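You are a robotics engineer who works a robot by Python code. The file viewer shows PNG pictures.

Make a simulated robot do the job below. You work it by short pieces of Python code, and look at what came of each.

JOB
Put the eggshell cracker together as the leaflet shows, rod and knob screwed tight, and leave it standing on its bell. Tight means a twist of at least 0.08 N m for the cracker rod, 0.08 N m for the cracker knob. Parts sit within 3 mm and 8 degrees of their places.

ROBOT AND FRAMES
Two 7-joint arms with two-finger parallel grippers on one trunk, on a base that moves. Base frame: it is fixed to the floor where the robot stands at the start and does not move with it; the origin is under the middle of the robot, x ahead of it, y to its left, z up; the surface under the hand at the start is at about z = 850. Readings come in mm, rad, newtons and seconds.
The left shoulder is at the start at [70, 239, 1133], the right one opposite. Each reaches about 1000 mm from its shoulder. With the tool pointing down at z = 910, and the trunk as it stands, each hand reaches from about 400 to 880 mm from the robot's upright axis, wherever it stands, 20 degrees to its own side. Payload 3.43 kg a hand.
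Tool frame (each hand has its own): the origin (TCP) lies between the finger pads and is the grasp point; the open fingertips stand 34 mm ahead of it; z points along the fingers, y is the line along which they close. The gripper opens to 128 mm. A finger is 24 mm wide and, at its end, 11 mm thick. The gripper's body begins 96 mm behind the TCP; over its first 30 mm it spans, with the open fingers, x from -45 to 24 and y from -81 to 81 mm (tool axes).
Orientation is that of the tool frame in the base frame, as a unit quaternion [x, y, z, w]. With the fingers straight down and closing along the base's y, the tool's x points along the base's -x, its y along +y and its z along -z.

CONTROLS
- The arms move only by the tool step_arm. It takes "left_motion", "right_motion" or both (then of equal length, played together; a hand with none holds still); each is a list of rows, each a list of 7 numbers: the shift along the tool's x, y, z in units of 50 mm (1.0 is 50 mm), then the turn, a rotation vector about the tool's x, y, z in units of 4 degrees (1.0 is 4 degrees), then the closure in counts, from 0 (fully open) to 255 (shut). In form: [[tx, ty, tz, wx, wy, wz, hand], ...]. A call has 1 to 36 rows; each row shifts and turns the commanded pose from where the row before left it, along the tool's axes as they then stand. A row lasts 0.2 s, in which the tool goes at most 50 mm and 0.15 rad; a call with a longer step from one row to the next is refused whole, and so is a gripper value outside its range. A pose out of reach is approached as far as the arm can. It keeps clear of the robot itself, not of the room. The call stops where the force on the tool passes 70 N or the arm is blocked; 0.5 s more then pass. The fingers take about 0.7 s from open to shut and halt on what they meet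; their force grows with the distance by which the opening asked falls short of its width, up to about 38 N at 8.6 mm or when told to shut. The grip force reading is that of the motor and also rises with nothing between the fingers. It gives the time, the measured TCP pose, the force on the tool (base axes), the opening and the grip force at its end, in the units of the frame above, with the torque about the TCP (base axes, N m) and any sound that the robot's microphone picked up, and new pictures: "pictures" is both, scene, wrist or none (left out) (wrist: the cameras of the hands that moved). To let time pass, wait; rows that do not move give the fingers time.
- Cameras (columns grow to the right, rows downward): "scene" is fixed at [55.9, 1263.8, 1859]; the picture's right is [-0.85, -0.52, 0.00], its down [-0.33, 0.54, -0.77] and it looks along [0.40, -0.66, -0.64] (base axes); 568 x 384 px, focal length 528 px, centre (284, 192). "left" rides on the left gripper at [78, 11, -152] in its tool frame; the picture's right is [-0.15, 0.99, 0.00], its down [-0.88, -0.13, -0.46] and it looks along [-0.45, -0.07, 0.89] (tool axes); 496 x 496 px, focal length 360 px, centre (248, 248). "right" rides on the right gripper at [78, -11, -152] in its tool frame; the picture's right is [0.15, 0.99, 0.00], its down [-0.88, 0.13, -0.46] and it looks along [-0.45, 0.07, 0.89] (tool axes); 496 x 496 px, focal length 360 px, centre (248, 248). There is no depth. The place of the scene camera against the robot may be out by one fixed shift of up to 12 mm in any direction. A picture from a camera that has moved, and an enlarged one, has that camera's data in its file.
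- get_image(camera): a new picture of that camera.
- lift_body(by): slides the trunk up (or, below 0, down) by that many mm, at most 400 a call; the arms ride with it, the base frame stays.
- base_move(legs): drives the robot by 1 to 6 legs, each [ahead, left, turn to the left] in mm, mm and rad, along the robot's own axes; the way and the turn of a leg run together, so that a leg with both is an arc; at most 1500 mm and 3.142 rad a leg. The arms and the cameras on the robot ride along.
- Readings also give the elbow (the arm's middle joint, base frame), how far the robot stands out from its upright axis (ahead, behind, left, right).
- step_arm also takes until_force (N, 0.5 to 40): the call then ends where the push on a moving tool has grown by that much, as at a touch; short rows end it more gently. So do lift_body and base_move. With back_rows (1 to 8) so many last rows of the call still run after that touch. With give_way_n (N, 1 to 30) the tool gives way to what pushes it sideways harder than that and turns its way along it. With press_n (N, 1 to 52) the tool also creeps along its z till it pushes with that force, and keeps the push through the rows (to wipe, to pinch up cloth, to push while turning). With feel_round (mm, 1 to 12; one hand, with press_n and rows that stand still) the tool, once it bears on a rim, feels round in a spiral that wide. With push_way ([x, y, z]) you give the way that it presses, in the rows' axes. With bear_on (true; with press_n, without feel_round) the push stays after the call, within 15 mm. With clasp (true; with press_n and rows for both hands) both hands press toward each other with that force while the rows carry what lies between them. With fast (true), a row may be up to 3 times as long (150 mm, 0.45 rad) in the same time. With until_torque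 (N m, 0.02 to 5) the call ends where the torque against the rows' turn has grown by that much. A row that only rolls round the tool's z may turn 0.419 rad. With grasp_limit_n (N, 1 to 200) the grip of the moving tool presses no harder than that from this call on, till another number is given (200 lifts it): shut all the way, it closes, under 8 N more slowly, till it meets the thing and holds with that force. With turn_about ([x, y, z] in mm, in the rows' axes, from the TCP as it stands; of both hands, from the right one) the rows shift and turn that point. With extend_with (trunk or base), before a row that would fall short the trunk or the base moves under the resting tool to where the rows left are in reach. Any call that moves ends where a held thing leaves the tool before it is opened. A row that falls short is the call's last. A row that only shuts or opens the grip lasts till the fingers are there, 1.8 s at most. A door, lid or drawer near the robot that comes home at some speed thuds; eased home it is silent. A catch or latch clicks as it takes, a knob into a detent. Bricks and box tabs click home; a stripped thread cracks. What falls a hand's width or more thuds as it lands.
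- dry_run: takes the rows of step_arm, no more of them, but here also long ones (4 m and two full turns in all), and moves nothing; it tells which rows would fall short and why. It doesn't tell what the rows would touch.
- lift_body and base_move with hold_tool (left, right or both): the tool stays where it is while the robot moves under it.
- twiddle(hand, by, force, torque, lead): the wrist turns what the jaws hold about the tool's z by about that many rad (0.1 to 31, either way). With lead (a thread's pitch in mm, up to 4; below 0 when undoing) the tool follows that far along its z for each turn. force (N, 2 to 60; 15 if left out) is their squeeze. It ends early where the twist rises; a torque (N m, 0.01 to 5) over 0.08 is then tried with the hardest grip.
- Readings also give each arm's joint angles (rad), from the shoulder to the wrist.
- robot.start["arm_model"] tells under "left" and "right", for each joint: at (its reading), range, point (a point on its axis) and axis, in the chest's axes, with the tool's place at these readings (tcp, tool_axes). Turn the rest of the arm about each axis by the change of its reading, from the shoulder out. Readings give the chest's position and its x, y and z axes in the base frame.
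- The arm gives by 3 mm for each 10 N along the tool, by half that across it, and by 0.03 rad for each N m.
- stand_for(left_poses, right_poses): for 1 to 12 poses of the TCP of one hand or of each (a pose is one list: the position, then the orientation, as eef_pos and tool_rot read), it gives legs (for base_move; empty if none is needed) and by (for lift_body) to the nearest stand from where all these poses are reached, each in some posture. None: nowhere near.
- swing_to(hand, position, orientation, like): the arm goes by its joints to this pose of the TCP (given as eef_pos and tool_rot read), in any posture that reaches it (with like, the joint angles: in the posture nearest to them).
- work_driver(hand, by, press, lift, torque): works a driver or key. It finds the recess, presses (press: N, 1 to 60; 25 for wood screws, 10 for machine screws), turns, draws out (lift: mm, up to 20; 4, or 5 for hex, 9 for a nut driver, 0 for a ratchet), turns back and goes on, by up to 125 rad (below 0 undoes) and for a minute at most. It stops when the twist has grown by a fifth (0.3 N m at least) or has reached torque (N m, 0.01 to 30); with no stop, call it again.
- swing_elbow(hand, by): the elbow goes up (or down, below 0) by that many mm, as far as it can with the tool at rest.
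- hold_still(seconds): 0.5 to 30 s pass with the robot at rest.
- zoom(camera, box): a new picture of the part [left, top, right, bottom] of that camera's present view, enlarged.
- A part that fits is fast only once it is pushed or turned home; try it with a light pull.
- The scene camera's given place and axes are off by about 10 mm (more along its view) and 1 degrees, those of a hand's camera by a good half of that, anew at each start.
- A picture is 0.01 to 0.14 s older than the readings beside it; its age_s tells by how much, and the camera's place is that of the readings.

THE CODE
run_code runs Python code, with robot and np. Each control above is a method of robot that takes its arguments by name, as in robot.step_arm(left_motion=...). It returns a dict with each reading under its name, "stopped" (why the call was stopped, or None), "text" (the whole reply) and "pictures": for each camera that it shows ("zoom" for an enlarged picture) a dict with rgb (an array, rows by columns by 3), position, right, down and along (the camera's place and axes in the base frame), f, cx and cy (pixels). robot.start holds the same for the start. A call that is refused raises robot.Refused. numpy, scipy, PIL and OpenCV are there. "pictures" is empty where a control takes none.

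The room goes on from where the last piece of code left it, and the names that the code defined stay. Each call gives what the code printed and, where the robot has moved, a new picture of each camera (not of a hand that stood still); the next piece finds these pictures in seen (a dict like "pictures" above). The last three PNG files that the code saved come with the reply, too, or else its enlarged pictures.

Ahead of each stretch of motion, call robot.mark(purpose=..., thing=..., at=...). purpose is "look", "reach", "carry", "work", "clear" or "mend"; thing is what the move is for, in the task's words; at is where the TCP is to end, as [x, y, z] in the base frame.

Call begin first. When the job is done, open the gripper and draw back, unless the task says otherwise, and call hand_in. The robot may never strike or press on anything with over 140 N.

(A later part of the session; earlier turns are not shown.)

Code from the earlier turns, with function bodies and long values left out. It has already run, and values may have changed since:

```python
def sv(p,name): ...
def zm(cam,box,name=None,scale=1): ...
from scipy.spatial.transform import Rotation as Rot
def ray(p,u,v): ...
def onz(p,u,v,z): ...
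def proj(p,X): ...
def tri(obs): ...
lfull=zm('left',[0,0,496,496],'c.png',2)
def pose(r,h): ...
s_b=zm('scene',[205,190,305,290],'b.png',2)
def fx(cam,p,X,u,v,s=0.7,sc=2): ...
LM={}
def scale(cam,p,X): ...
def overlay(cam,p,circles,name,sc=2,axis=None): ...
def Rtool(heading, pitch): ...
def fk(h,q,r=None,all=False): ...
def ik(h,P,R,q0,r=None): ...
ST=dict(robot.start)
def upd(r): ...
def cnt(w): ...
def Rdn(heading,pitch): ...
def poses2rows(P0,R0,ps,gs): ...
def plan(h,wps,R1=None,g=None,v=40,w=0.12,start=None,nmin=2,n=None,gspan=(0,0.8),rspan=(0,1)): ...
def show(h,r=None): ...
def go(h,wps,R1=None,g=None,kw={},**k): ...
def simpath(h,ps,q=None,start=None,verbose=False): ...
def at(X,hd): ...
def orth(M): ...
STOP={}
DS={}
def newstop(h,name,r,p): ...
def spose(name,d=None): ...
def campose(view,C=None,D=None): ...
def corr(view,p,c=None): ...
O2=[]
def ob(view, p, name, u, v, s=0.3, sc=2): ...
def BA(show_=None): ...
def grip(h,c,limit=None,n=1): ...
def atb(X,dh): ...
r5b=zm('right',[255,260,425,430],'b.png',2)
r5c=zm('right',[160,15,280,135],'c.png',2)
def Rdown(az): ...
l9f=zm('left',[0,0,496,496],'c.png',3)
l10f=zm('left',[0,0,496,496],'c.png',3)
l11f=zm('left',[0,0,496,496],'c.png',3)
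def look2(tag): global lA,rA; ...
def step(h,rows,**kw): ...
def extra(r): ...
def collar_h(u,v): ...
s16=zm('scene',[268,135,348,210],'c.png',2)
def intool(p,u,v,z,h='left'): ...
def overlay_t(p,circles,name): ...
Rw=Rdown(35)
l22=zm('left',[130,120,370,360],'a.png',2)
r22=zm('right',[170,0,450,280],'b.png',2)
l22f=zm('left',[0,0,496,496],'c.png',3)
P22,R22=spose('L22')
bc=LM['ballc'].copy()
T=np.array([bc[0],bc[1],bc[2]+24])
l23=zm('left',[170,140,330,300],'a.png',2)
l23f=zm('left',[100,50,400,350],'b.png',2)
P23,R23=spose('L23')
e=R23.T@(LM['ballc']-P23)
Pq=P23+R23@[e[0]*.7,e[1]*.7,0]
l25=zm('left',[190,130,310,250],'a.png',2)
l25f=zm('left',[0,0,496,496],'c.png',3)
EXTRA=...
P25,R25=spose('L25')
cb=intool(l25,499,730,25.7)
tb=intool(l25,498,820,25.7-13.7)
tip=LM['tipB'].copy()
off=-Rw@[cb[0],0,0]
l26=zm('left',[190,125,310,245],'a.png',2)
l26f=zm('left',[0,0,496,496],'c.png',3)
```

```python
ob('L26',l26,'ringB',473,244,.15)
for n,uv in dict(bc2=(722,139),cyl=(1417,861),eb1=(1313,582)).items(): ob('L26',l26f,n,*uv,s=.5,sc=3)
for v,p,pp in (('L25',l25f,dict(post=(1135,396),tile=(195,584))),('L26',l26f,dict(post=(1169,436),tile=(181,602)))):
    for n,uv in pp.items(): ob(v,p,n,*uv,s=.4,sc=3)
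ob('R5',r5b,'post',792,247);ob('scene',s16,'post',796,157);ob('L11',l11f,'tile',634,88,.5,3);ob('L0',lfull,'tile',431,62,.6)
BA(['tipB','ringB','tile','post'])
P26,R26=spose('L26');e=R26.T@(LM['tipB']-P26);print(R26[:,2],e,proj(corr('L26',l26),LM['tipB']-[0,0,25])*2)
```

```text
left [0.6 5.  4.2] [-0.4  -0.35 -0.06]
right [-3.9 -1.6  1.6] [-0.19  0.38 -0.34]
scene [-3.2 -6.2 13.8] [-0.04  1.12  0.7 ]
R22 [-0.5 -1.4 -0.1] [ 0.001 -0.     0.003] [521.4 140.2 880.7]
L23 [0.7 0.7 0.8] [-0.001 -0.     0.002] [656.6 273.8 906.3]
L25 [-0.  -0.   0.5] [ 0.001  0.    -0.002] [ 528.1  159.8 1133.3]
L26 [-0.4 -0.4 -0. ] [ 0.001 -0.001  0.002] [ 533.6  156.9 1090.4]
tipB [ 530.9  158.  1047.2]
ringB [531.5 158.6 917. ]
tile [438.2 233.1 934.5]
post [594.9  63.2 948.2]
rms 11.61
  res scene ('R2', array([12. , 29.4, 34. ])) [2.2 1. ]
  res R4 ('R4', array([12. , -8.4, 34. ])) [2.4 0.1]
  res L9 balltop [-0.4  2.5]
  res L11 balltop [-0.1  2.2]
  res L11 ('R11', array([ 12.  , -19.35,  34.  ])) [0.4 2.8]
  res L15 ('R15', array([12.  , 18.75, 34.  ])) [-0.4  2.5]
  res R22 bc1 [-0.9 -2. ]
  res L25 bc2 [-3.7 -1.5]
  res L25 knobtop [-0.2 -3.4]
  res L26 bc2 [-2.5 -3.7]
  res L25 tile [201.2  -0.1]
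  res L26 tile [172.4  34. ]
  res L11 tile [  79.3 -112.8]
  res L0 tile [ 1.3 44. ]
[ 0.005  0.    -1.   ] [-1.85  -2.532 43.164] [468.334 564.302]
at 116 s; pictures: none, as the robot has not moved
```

```python
O2[:]=[o for o in O2 if not(isinstance(o[1],str) and o[1]=='tile')]
BA(['tipB','ringB'])
P26,R26=spose('L26');e=R26.T@(LM['tipB']-P26);print(R26[:,2],e,proj(corr('L26',l26),LM['tipB']-[0,0,25])*2)
cb=intool(l25,499,730,25.7);d=e-cb;print(cb,d)
r=step('left',[[d[0]*.8/50,d[1]*.8/50,1/50,0,0,0,255]]+[[0,0,2/50,0,0,0,255]]*6,until_force=4)
l27=zm('left',[190,125,310,245],'a.png',2)
```

```text
left [0.2 4.8 3.9] [-0.45 -0.26 -0.03]
right [-3.9 -1.6  1.6] [-0.18  0.39 -0.35]
scene [-2.7 -5.6 13.6] [-0.02  1.1   0.73]
R22 [-0.8 -1.5  0.1] [ 0.001 -0.001  0.002] [521.  140.1 880.8]
L23 [0.7 0.6 0.7] [-0.001 -0.     0.001] [656.6 273.6 906.2]
L25 [0.3 1.3 0.5] [ 0.     0.    -0.003] [ 528.5  161.2 1133.3]
L26 [0.2 1.  0.3] [ 0. -0.  0.] [ 534.3  158.3 1090.7]
tipB [ 531.2  159.2 1047. ]
ringB [531.8 159.5 916.1]
rms 0.68
  res scene ('R2', array([12. , 29.4, 34. ])) [2.2 0.9]
  res R4 ('R4', array([12. , -8.4, 34. ])) [2.4 0.1]
  res L9 balltop [-0.3  2.5]
  res L10 ('L10', array([ 12.  , -10.45,  34.  ])) [ 2.1 -0.7]
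  res L11 ('R11', array([ 12.  , -19.35,  34.  ])) [0.7 2.5]
  res L15 ('R15', array([ 12.  , -18.75,  34.  ])) [ 0. -2.]
  res L15 ('R15', array([12.  , 18.75, 34.  ])) [-0.3  2.5]
  res L25 bc2 [-2.6  0.1]
[ 0.005 -0.    -1.   ] [-2.203 -2.633 43.751] [468.226 566.418]
[-1.614 -0.277 25.7  ] [-0.589 -2.356 18.051]
left P [ 531.   159.5 1075.7] z [ 0.002  0.001 -1.   ] x [0.821 0.571 0.002] F [-0.8, 0.7, -1.6] T [-0.01, -0.02, 0.01] w 28.6 gf 38.2 
  q [1.96, 0.646, -1.585, 1.923, 1.932, -1.667, -1.243] elb [404.0, 471.9, 1270.2] stop None
   left joints allow a turn about the tool's z of : [1.745, -4.712]
   right F [0.1, -0.1, 5.2] T [0.1, -0.1, 0.02] w 37.2 t 118.1
at 118 s; pictures: scene, left, a.png
```

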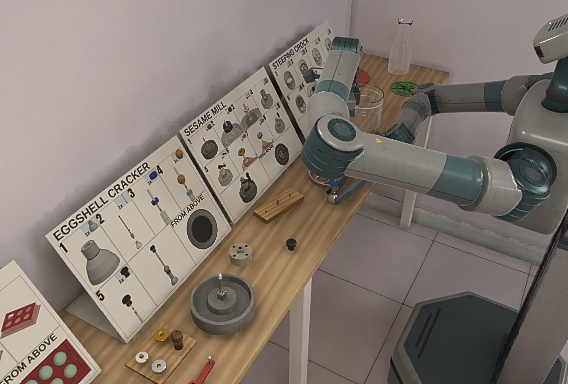

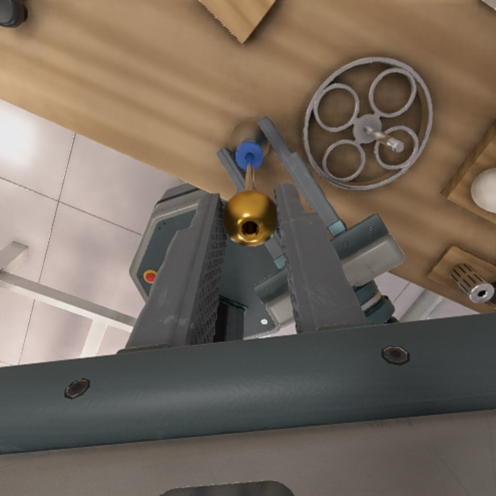

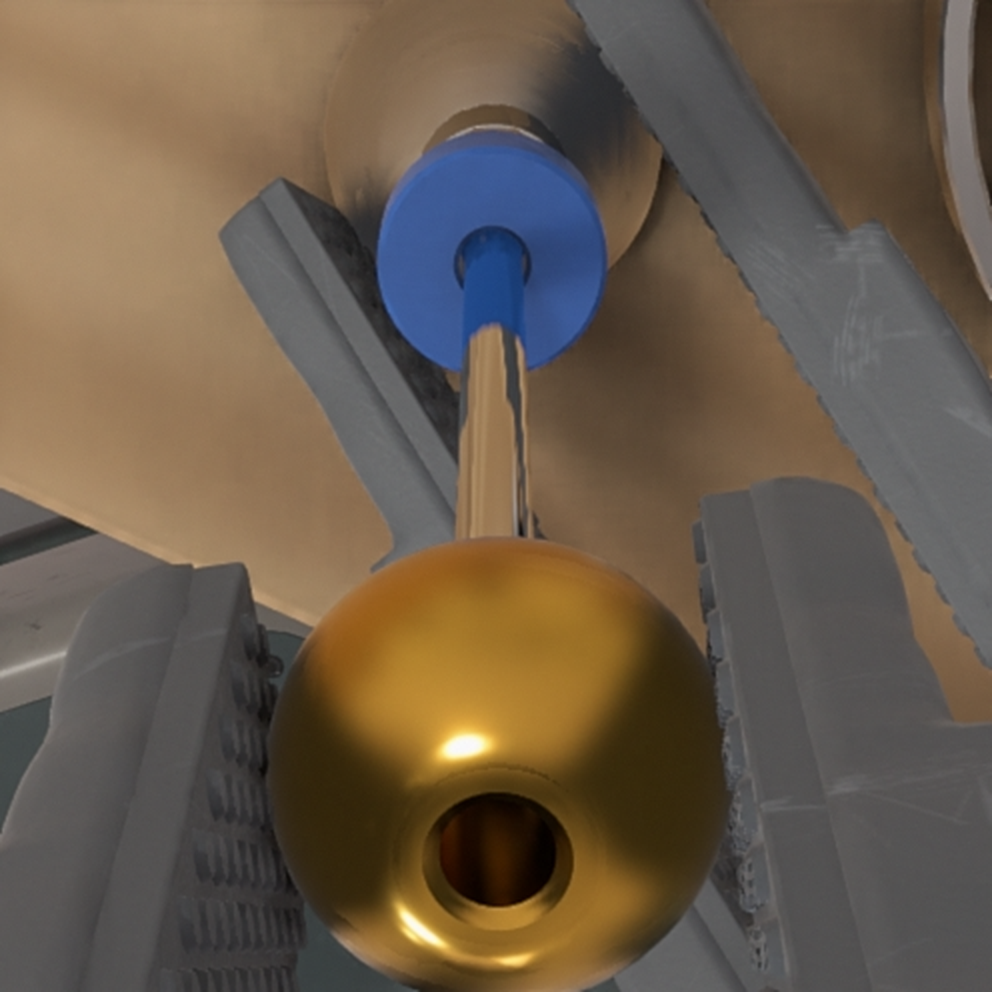

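```python
r=step('left',[[0,0,5/50,0,0,0,255]]*22+[[0,0,3.5/50,0,0,0,255]]*2+[[0,0,2/50,0,0,0,255]],until_force=5)
l28=zm('left',[170,150,330,350],'a.png',2)
r28=zm('right',[150,60,380,290],'b.png',2)
```

```text
left P [531.8 159.5 955.6] z [ 0.002  0.001 -1.   ] x [0.821 0.571 0.002] F [0.6, 1.1, -0.2] T [0.03, -0.02, 0.03] w 28.6 gf 37.9 
  q [1.784, 0.667, -1.674, 2.025, 1.728, -1.522, -1.189] elb [418.8, 479.5, 1204.3] stop None
   left joints allow a turn about the tool's z of : [1.745, -4.538]
   right F [1.5, -0.1, 5.0] T [0.14, -0.02, -0.02] w 37.2 t 123.4
at 123 s; pictures: scene, left, a.png, b.png
```

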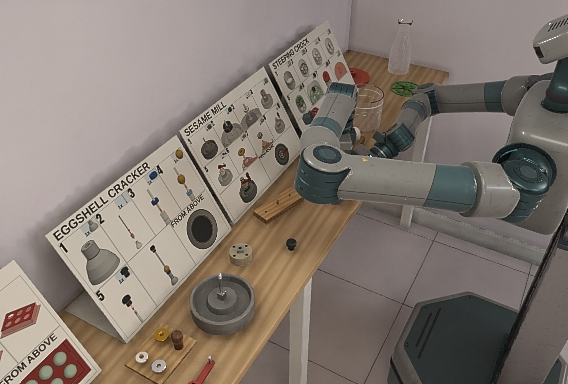

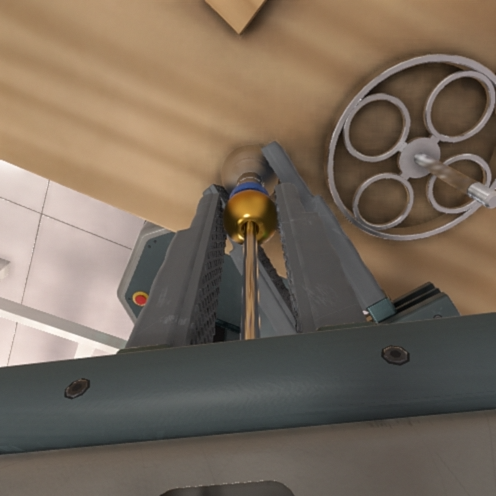

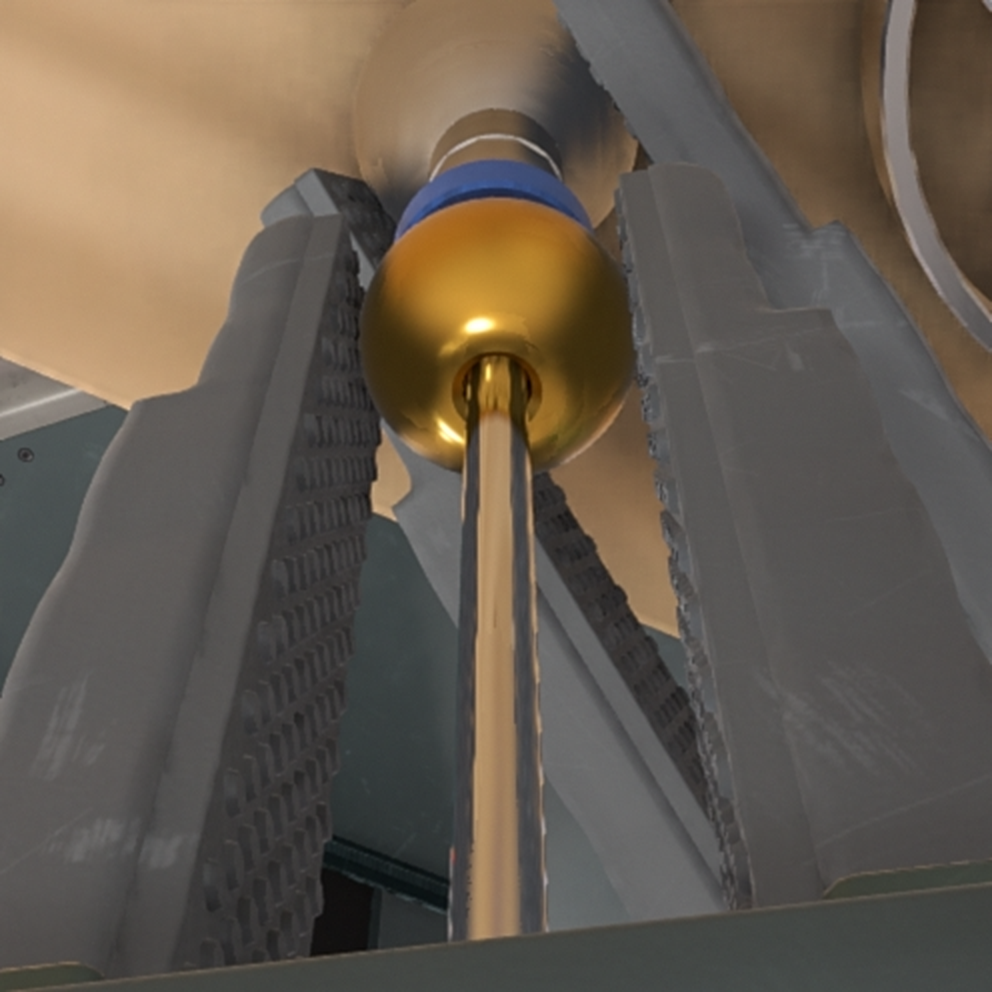

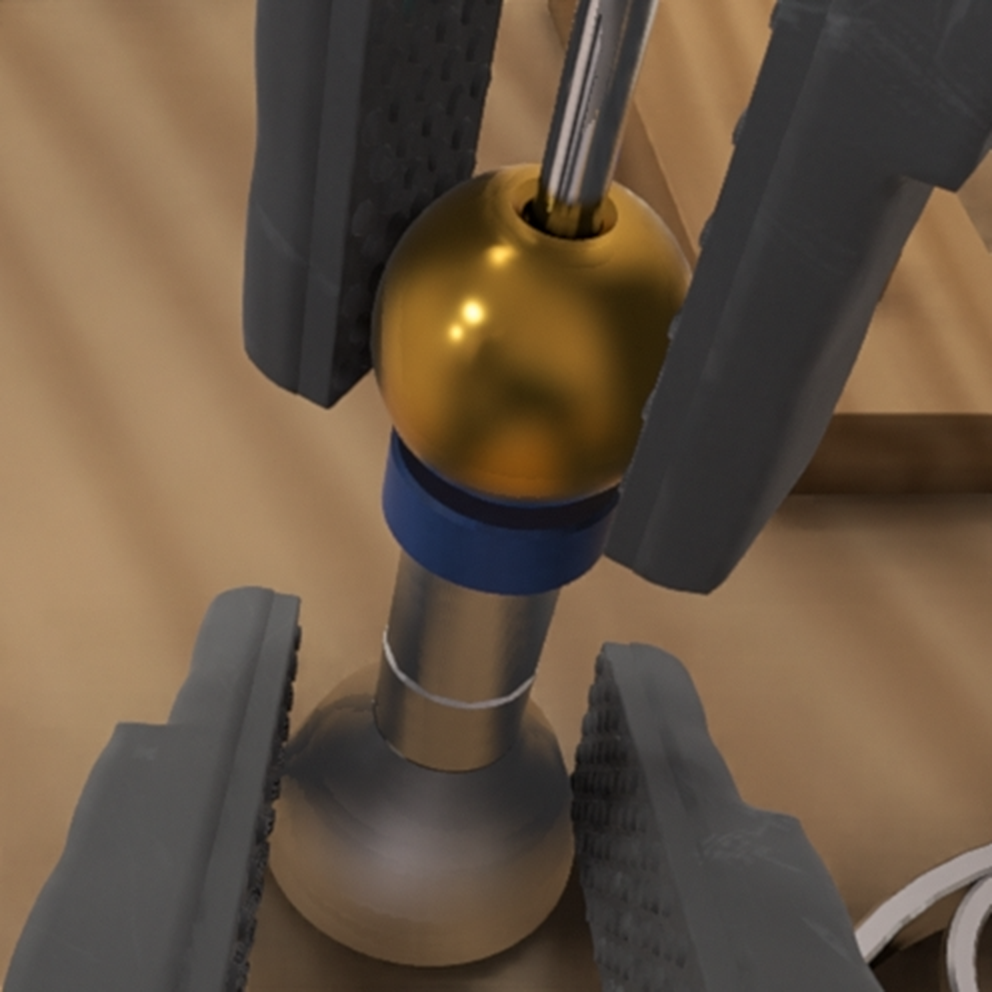

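```python
P28,R28=newstop('left','L28',ST,l28);STOP.pop('L28');DS.pop('L28')
kn=LM['knobtop'].copy()
robot.mark(purpose='clear',thing='brass ball',at=(P28+[0,0,25]+R28[:,0]*45).tolist())
r=grip('left',cnt(44))
robot.mark(purpose='reach',thing='cracker knob',at=[kn[0],kn[1],893.0])
wps=[P28+[0,0,18]+R28[:,0]*5,P28+[0,0,26]+R28[:,0]*32,[570,215,984],[555,330,970],[kn[0],kn[1],925]]
rows=plan('left',wps,Rdown(115),start=(P28,R28),v=30,w=.145,rspan=(.28,1))
P,R=P28,R28
for row in rows:
    P=P+R@np.array(row[:3])*50;R=R@Rot.from_rotvec(np.radians(np.array(row[3:6])*4)).as_matrix();print((R.T@(LM['tipB']-P)).round(0),end=' ')
print(robot.dry_run(left_motion=rows)['text'])
```

```text
left P [531.8 159.4 955.8] z [ 0.002  0.001 -1.   ] x [0.821 0.571 0.002] F [0.1, 0.1, 0.1] T [0.01, 0.0, -0.01] w 44.5 gf 0.1 
  q [1.784, 0.667, -1.674, 2.025, 1.728, -1.522, -1.19] elb [418.8, 479.5, 1204.3] stop None
[  0.  -1. -88.] [ -1.  -1. -81.] [ -7.  -1. -71.] [-24.  -2. -66.] [-43.   5. -64.] [-59.  17. -63.] [-75.  24. -63.] [-93.  27. -64.] [-112.   26.  -66.] [-131.   21.  -69.] [-152.   11.  -73.] [-171.   -4.  -77.] [-187.  -25.  -84.] [-199.  -51.  -95.] [-205.  -74. -106.] [-207.  -93. -115.] [-207. -104. -120.] [-207. -108. -122.] every row is in reach
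at 124 s; pictures: scene, left
```

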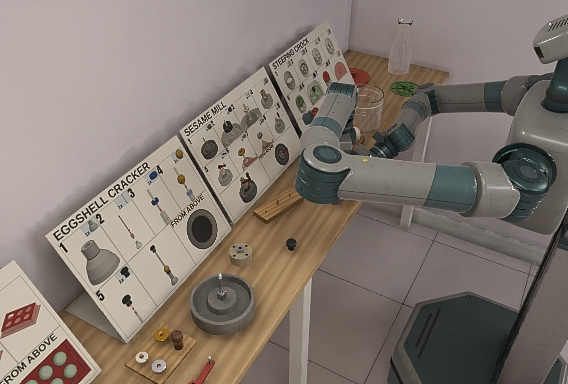

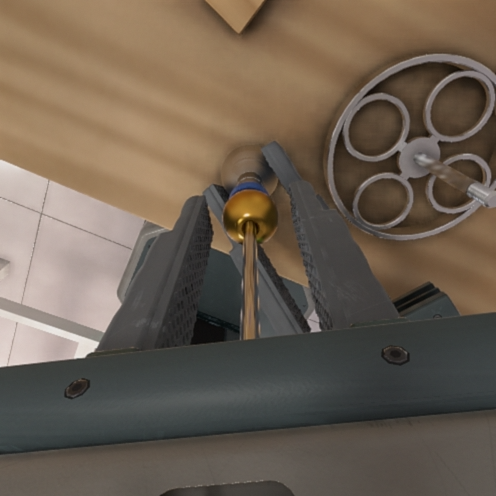

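```python
r=step('left',rows)
l29=zm('left',[170,130,330,290],'a.png',2);print(newstop('left','L29',ST,l29))
l29f=zm('left',[0,0,496,496],'c.png',3)
s29=zm('scene',[270,150,370,265],'b.png',2)
```

```text
left P [539.1 393.7 925.6] z [-0.004  0.    -1.   ] x [-0.428  0.904  0.002] F [0.9, -0.3, 0.2] T [0.0, -0.02, 0.04] w 44.5 gf 0.1 
  q [1.801, 1.124, -1.787, 1.941, 1.66, -1.529, -0.328] elb [280.0, 612.4, 1174.0] stop None
   left joints allow a turn about the tool's z of : [2.618, -3.316]
   right F [1.0, -1.1, 5.2] T [0.15, 0.01, -0.01] w 37.2 t 128.0
(array([539.882, 393.993, 925.611]), array([[-0.427,  0.904, -0.005],
       [ 0.904,  0.427, -0.001],
       [ 0.002, -0.005, -1.   ]]))
at 128 s; pictures: scene, left, a.png, c.png, b.png
```

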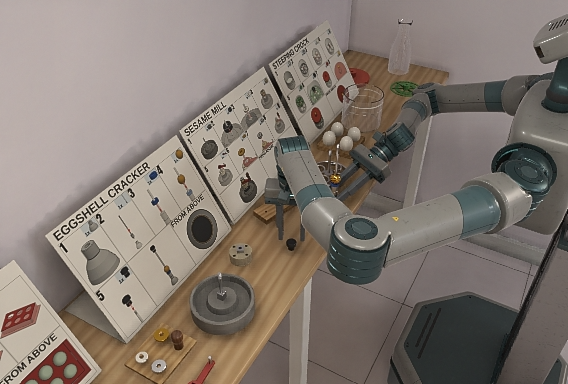

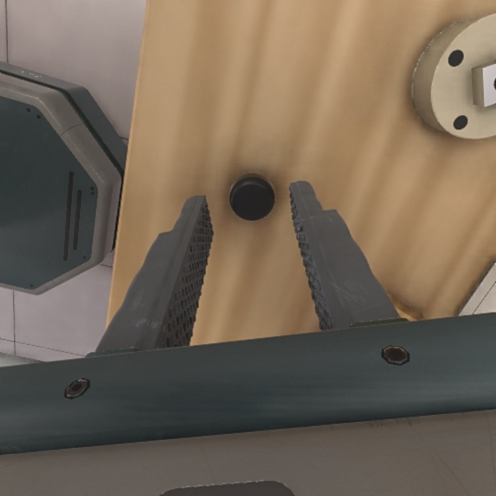

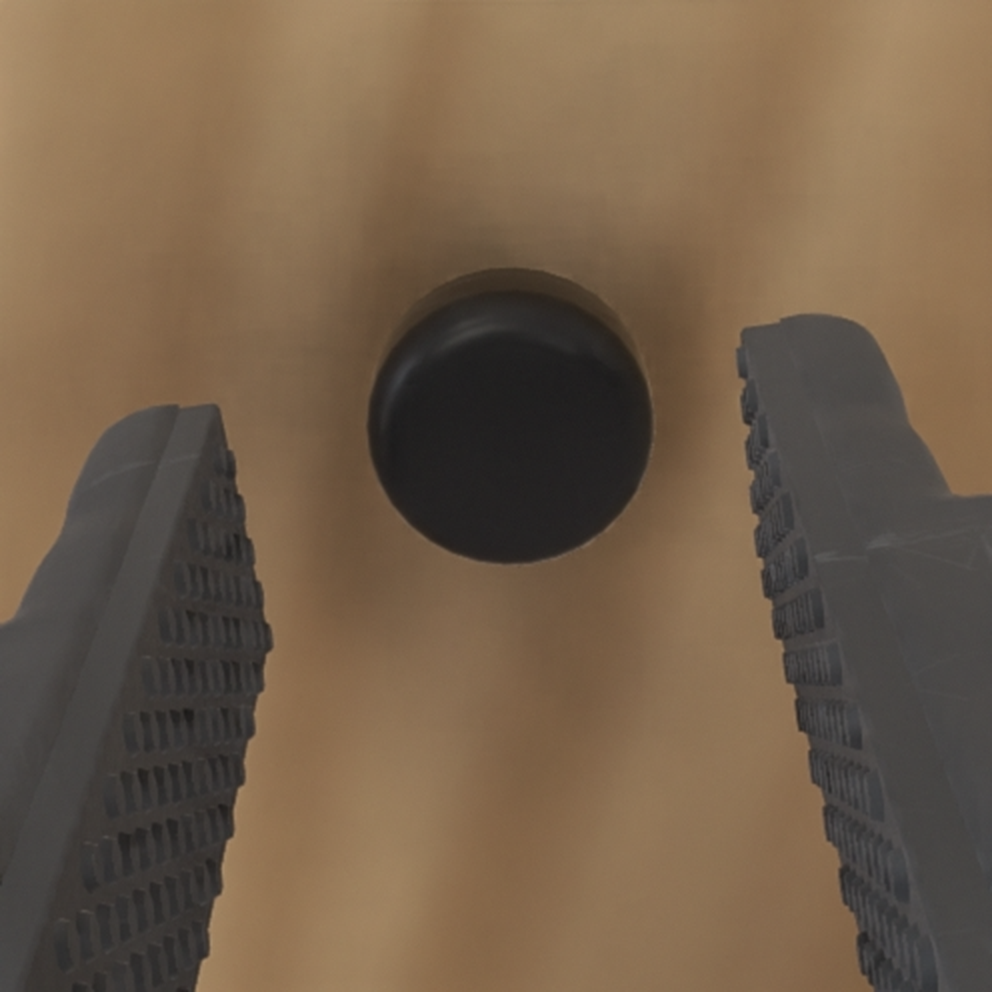

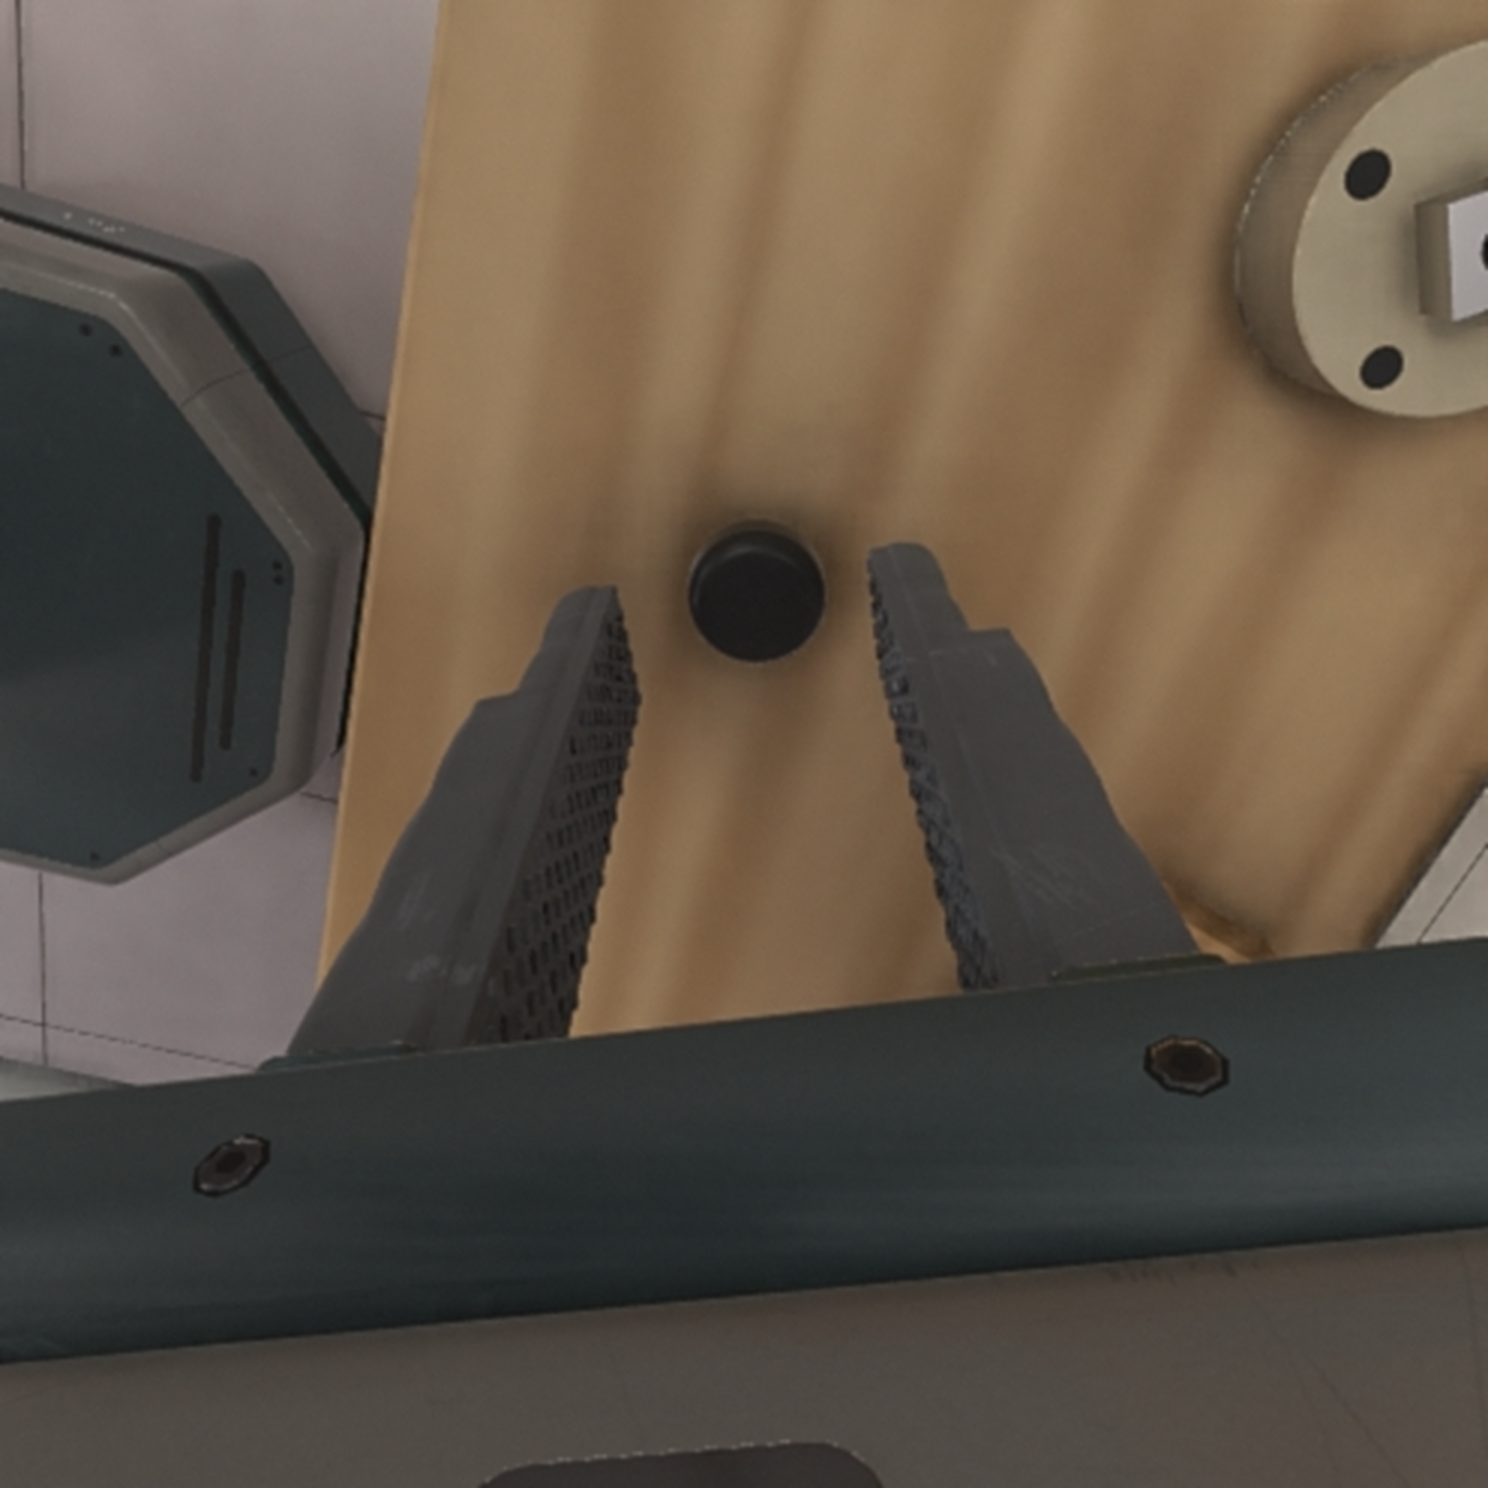

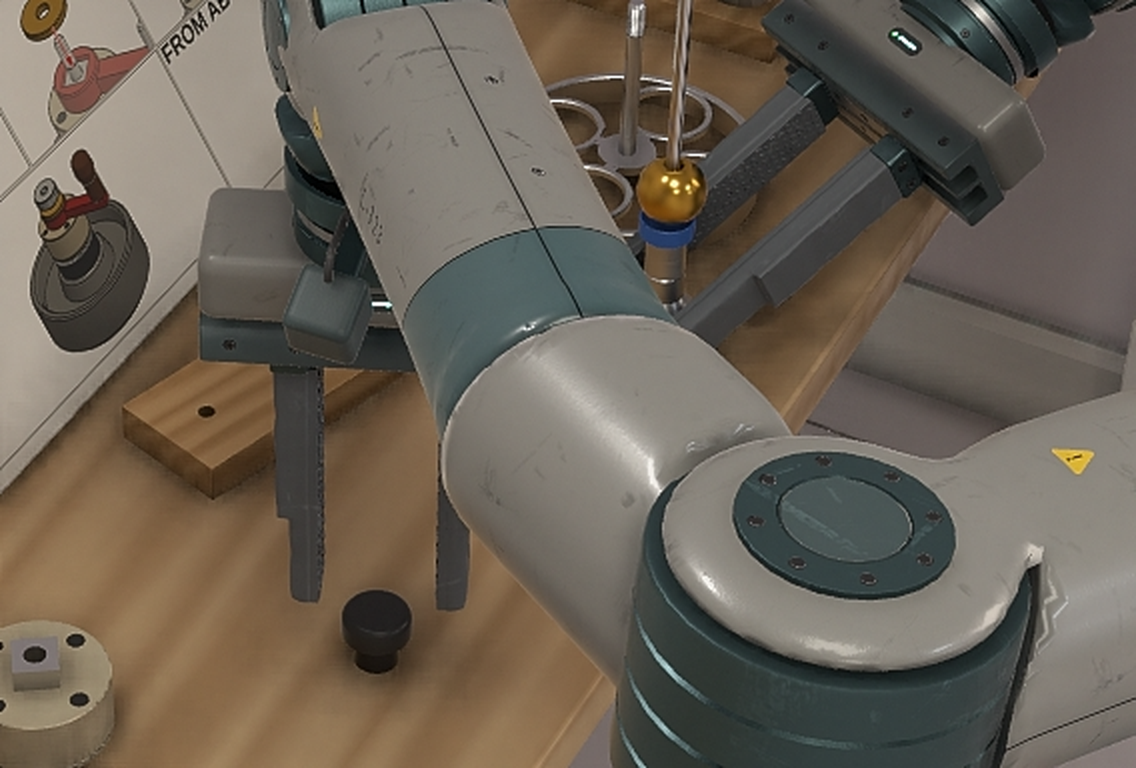

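```python
ob('L29',l29,'knobtop',510.5,438,.25);ob('L29',l29f,'h1',1368,174,.3,3);ob('L29',l29f,'h3',1381,367,.3,3)
ob('scene',s_b,'h3',500,429);ob('R5',r5c,'h3',724,307);ob('L9',l9f,'h3',1212,171,.4,3);ob('L10',l10f,'h3',1324,146,.4,3)
BA(['knobtop','h1','h3'])
P29,R29=spose('L29');kn=LM['knobtop'].copy();e=R29.T@(kn-P29);print(R29[:,2],e)
T=np.array([kn[0],kn[1],kn[2]+19]);T[:2]=T[:2]*.75+P29[:2]*.25
r=go('left',[T+[0,0,12],T],orth(Rdown(115)*.7+R29*.3),cnt(38),start=(P29,R29),nmin=4)
l30=zm('left',[170,140,330,300],'a.png',2);print(newstop('left','L30',ST,l30),T)
l30f=zm('left',[296,0,496,200],'c.png',2)
r30=zm('right',[100,0,200,100],'b.png',2)
```

```text
left [0.2 4.8 3.9] [-0.44 -0.26 -0.02]
right [-3.9 -1.6  1.6] [-0.18  0.4  -0.35]
scene [-2.4 -5.7 12.7] [-0.03  1.09  0.72]
L23 [0.8 0.7 0.7] [-0.001 -0.     0.001] [656.7 273.7 906.2]
L25 [0.3 1.3 0.5] [ 0.     0.    -0.003] [ 528.5  161.2 1133.4]
L26 [0.2 1.1 0.3] [ 0. -0.  0.] [ 534.2  158.3 1090.7]
L29 [ 0.2 -0.9 -0. ] [-0.  0. -0.] [540.  393.1 925.6]
knobtop [541.1 392.6 874.9]
h1 [615.  492.6 875.9]
h3 [633.3 466.7 876.2]
rms 0.67
  res scene ('R2', array([12. , 29.4, 34. ])) [2.2 0.9]
  res R4 ('R4', array([12. , -8.4, 34. ])) [2.4 0. ]
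  res L6 ('R7', array([ 12., -27.,  34.])) [-0.3  2. ]
  res L9 balltop [-0.3  2.5]
  res L10 ('L10', array([ 12.  , -10.45,  34.  ])) [ 2.1 -0.7]
  res L11 ('R11', array([ 12.  , -19.35,  34.  ])) [0.7 2.5]
  res L15 ('R15', array([ 12.  , -18.75,  34.  ])) [ 0.1 -2. ]
  res L15 ('R15', array([12.  , 18.75, 34.  ])) [-0.3  2.5]
  res L25 bc2 [-2.6  0.1]
[-0.005 -0.001 -1.   ] [-1.043  1.019 50.673]
left P [541.  392.5 894.1] z [-0.003  0.002 -1.   ] x [-0.419  0.908  0.003] F [0.8, -0.5, 0.2] T [0.0, 0.01, 0.0] w 37.5 gf 0.1 
  q [1.745, 1.122, -1.801, 1.943, 1.611, -1.477, -0.328] elb [282.6, 610.3, 1162.1] stop None
(array([541.106, 392.651, 894.228]), array([[-0.42 ,  0.908, -0.002],
       [ 0.908,  0.42 ,  0.001],
       [ 0.002, -0.001, -1.   ]])) [540.865 392.7   893.889]
at 129 s; pictures: scene, left, a.png, c.png, b.png
```

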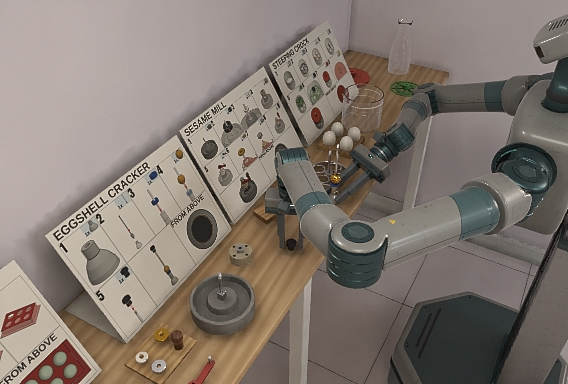

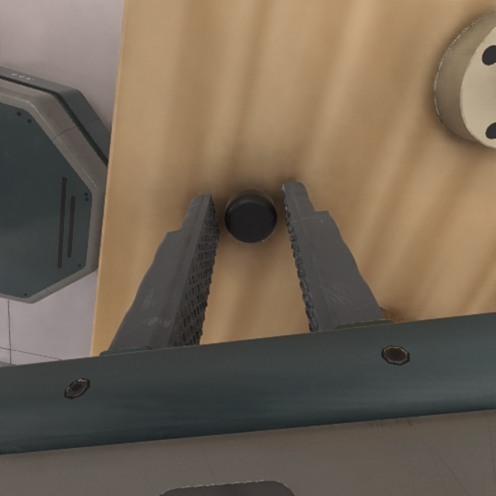

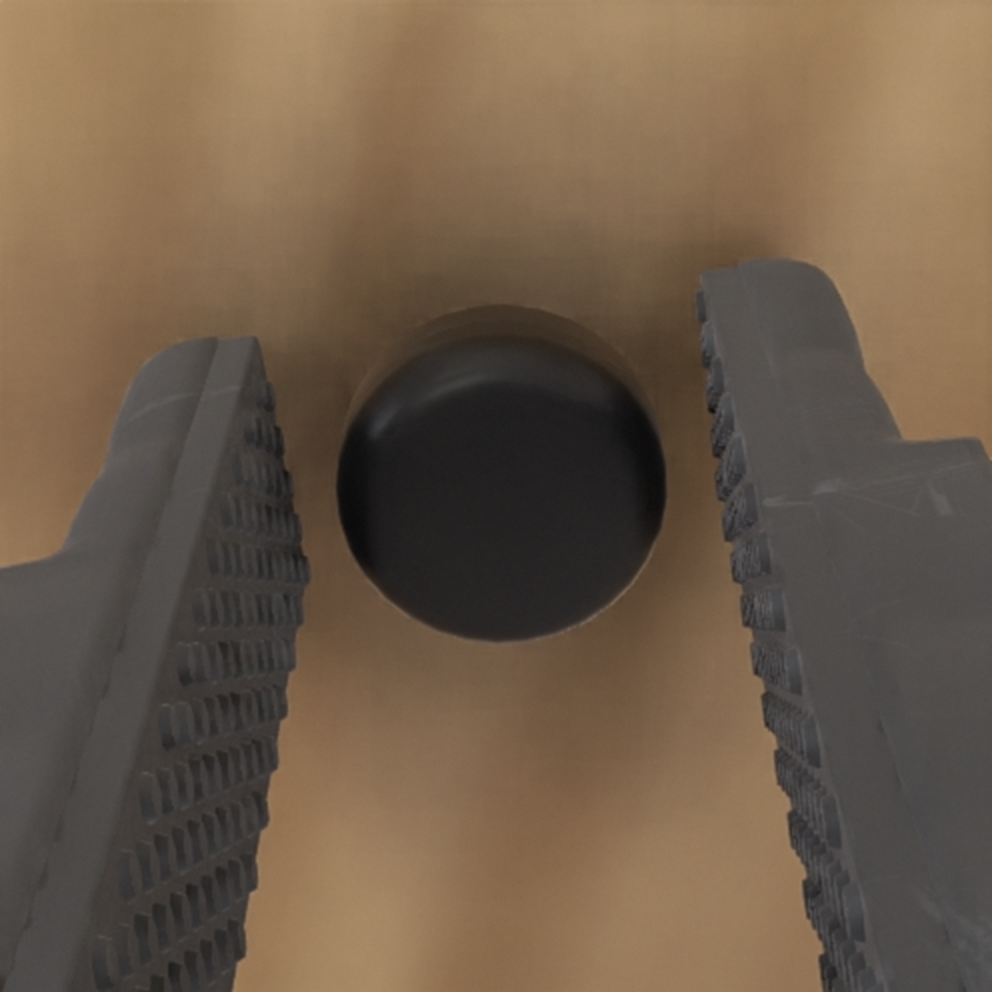

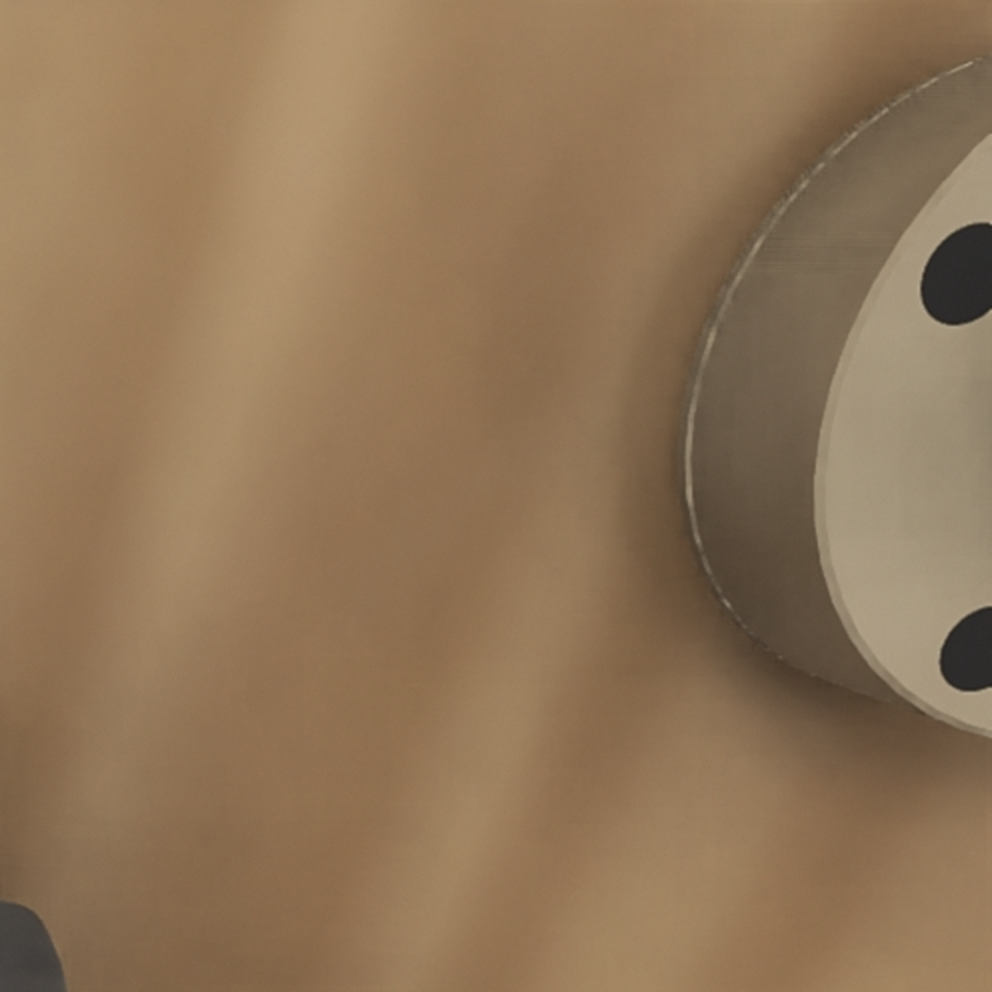

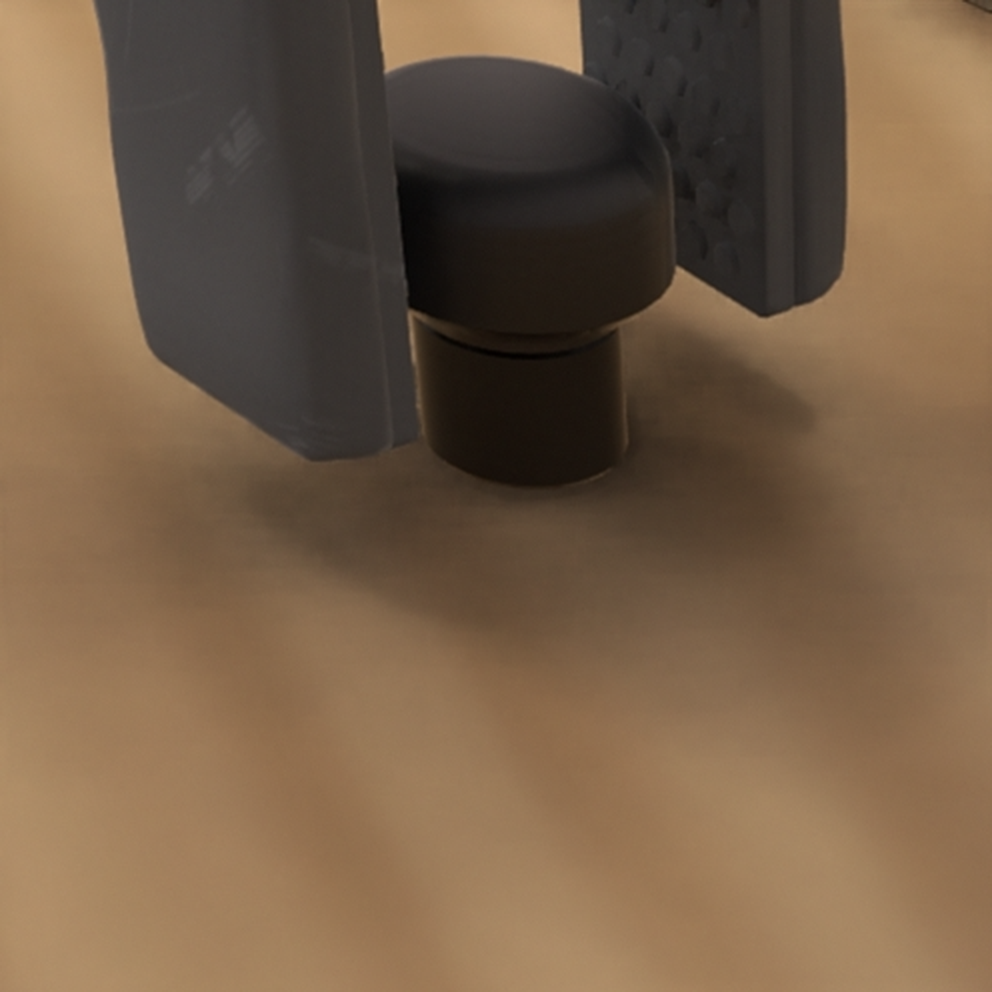

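```python
ob('L30',l30,'knobtop',501,499,.25);ob('L30',l30f,'h1',968,274,.4)
BA(['knobtop'])
P30,R30=spose('L30');e=R30.T@(LM['knobtop']-P30);print(e)
k=0.7 if np.hypot(e[0],e[1])>0.4 else 0
r=step('left',[[e[0]*k/50,e[1]*k/50,0,0,0,0,cnt(33)],[0,0,0,0,0,0,255]],grasp_limit_n=30)
Pq=P30+R30@[e[0]*k,e[1]*k,0];tip=LM['tipB'].copy();Rk=Rdown(190)
if 25<ST['left_gripper_width']<29:
    robot.mark(purpose='carry',thing='cracker knob',at=[tip[0],tip[1],1086.0])
    r=go('left',[Pq+[0,-2,40],Pq+[-2,-40,150],[534,240,1125],tip+[0,0,87]],Rk,start=(Pq,R30),v=34,w=.145,rspan=(.05,.95))
l31=zm('left',[185,120,315,250],'a.png',2);print(newstop('left','L31',ST,l31))
l31f=zm('left',[0,0,496,496],'c.png',3)
r31=zm('right',[170,0,450,280],'b.png',2);print(newstop('right','R31',ST,r31)[0])
```

```text
left [0.2 4.8 3.9] [-0.45 -0.26 -0.03]
right [-4.  -1.6  1.6] [-0.18  0.4  -0.35]
scene [-2.5 -5.6 13.1] [-0.02  1.09  0.73]
L25 [0.3 1.3 0.6] [ 0.     0.    -0.003] [ 528.5  161.2 1133.4]
L26 [0.2 1.1 0.3] [ 0. -0.  0.] [ 534.3  158.3 1090.7]
L29 [ 0.2 -0.9 -0.2] [-0.    -0.    -0.001] [540.1 393.1 925.4]
L30 [-0.2  0.2  0.2] [-0.     0.     0.001] [540.9 392.9 894.4]
knobtop [541.1 392.6 874.8]
rms 0.67
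  res scene ('R2', array([12. , 29.4, 34. ])) [2.2 0.9]
  res R4 ('R4', array([12. , -8.4, 34. ])) [2.4 0. ]
  res L6 ('R7', array([ 12., -27.,  34.])) [-0.3  2. ]
  res L9 balltop [-0.3  2.5]
  res L10 ('L10', array([ 12.  , -10.45,  34.  ])) [ 2.1 -0.7]
  res L11 ('R11', array([ 12.  , -19.35,  34.  ])) [0.7 2.5]
  res L15 ('R15', array([ 12.  , -18.75,  34.  ])) [ 0.1 -2. ]
  res L15 ('R15', array([12.  , 18.75, 34.  ])) [-0.3  2.5]
  res L25 bc2 [-2.6  0.1]
[-0.373  0.14  19.62 ]
left P [541.3 392.5 894.3] z [-0.004  0.    -1.   ] x [-0.42   0.908  0.002] F [0.0, 0.1, 0.0] T [-0.01, -0.01, 0.01] w 26.1 gf 27.5 
  q [1.744, 1.122, -1.799, 1.939, 1.614, -1.478, -0.332] elb [285.4, 612.6, 1164.0] stop None
   left_mean force : [0.1, 0.11, 0.07]
   right_mean force : [0.3, -0.8, 5.8]
   left joints allow a turn about the tool's z of : [2.618, -3.316]
   right F [1.0, -1.2, 5.9] T [0.11, -0.02, -0.03] w 37.2 t 131.0
left P [ 534.   159.1 1133. ] z [ 0.002  0.002 -1.   ] x [-0.986 -0.169 -0.002] F [-0.2, 0.2, -0.2] T [0.0, 0.01, 0.01] w 26.1 gf 26.8 
  q [2.169, 0.611, -1.737, 1.833, 2.08, -1.628, 1.365] elb [376.3, 459.9, 1335.9] stop None
(array([ 533.201,  159.278, 1133.473]), array([[-0.985, -0.171,  0.002],
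       [-0.171,  0.985,  0.002],
       [-0.002,  0.002, -1.   ]]))
[521.484 141.938 881.055]
at 134 s; pictures: scene, left, a.png, c.png, b.png
```

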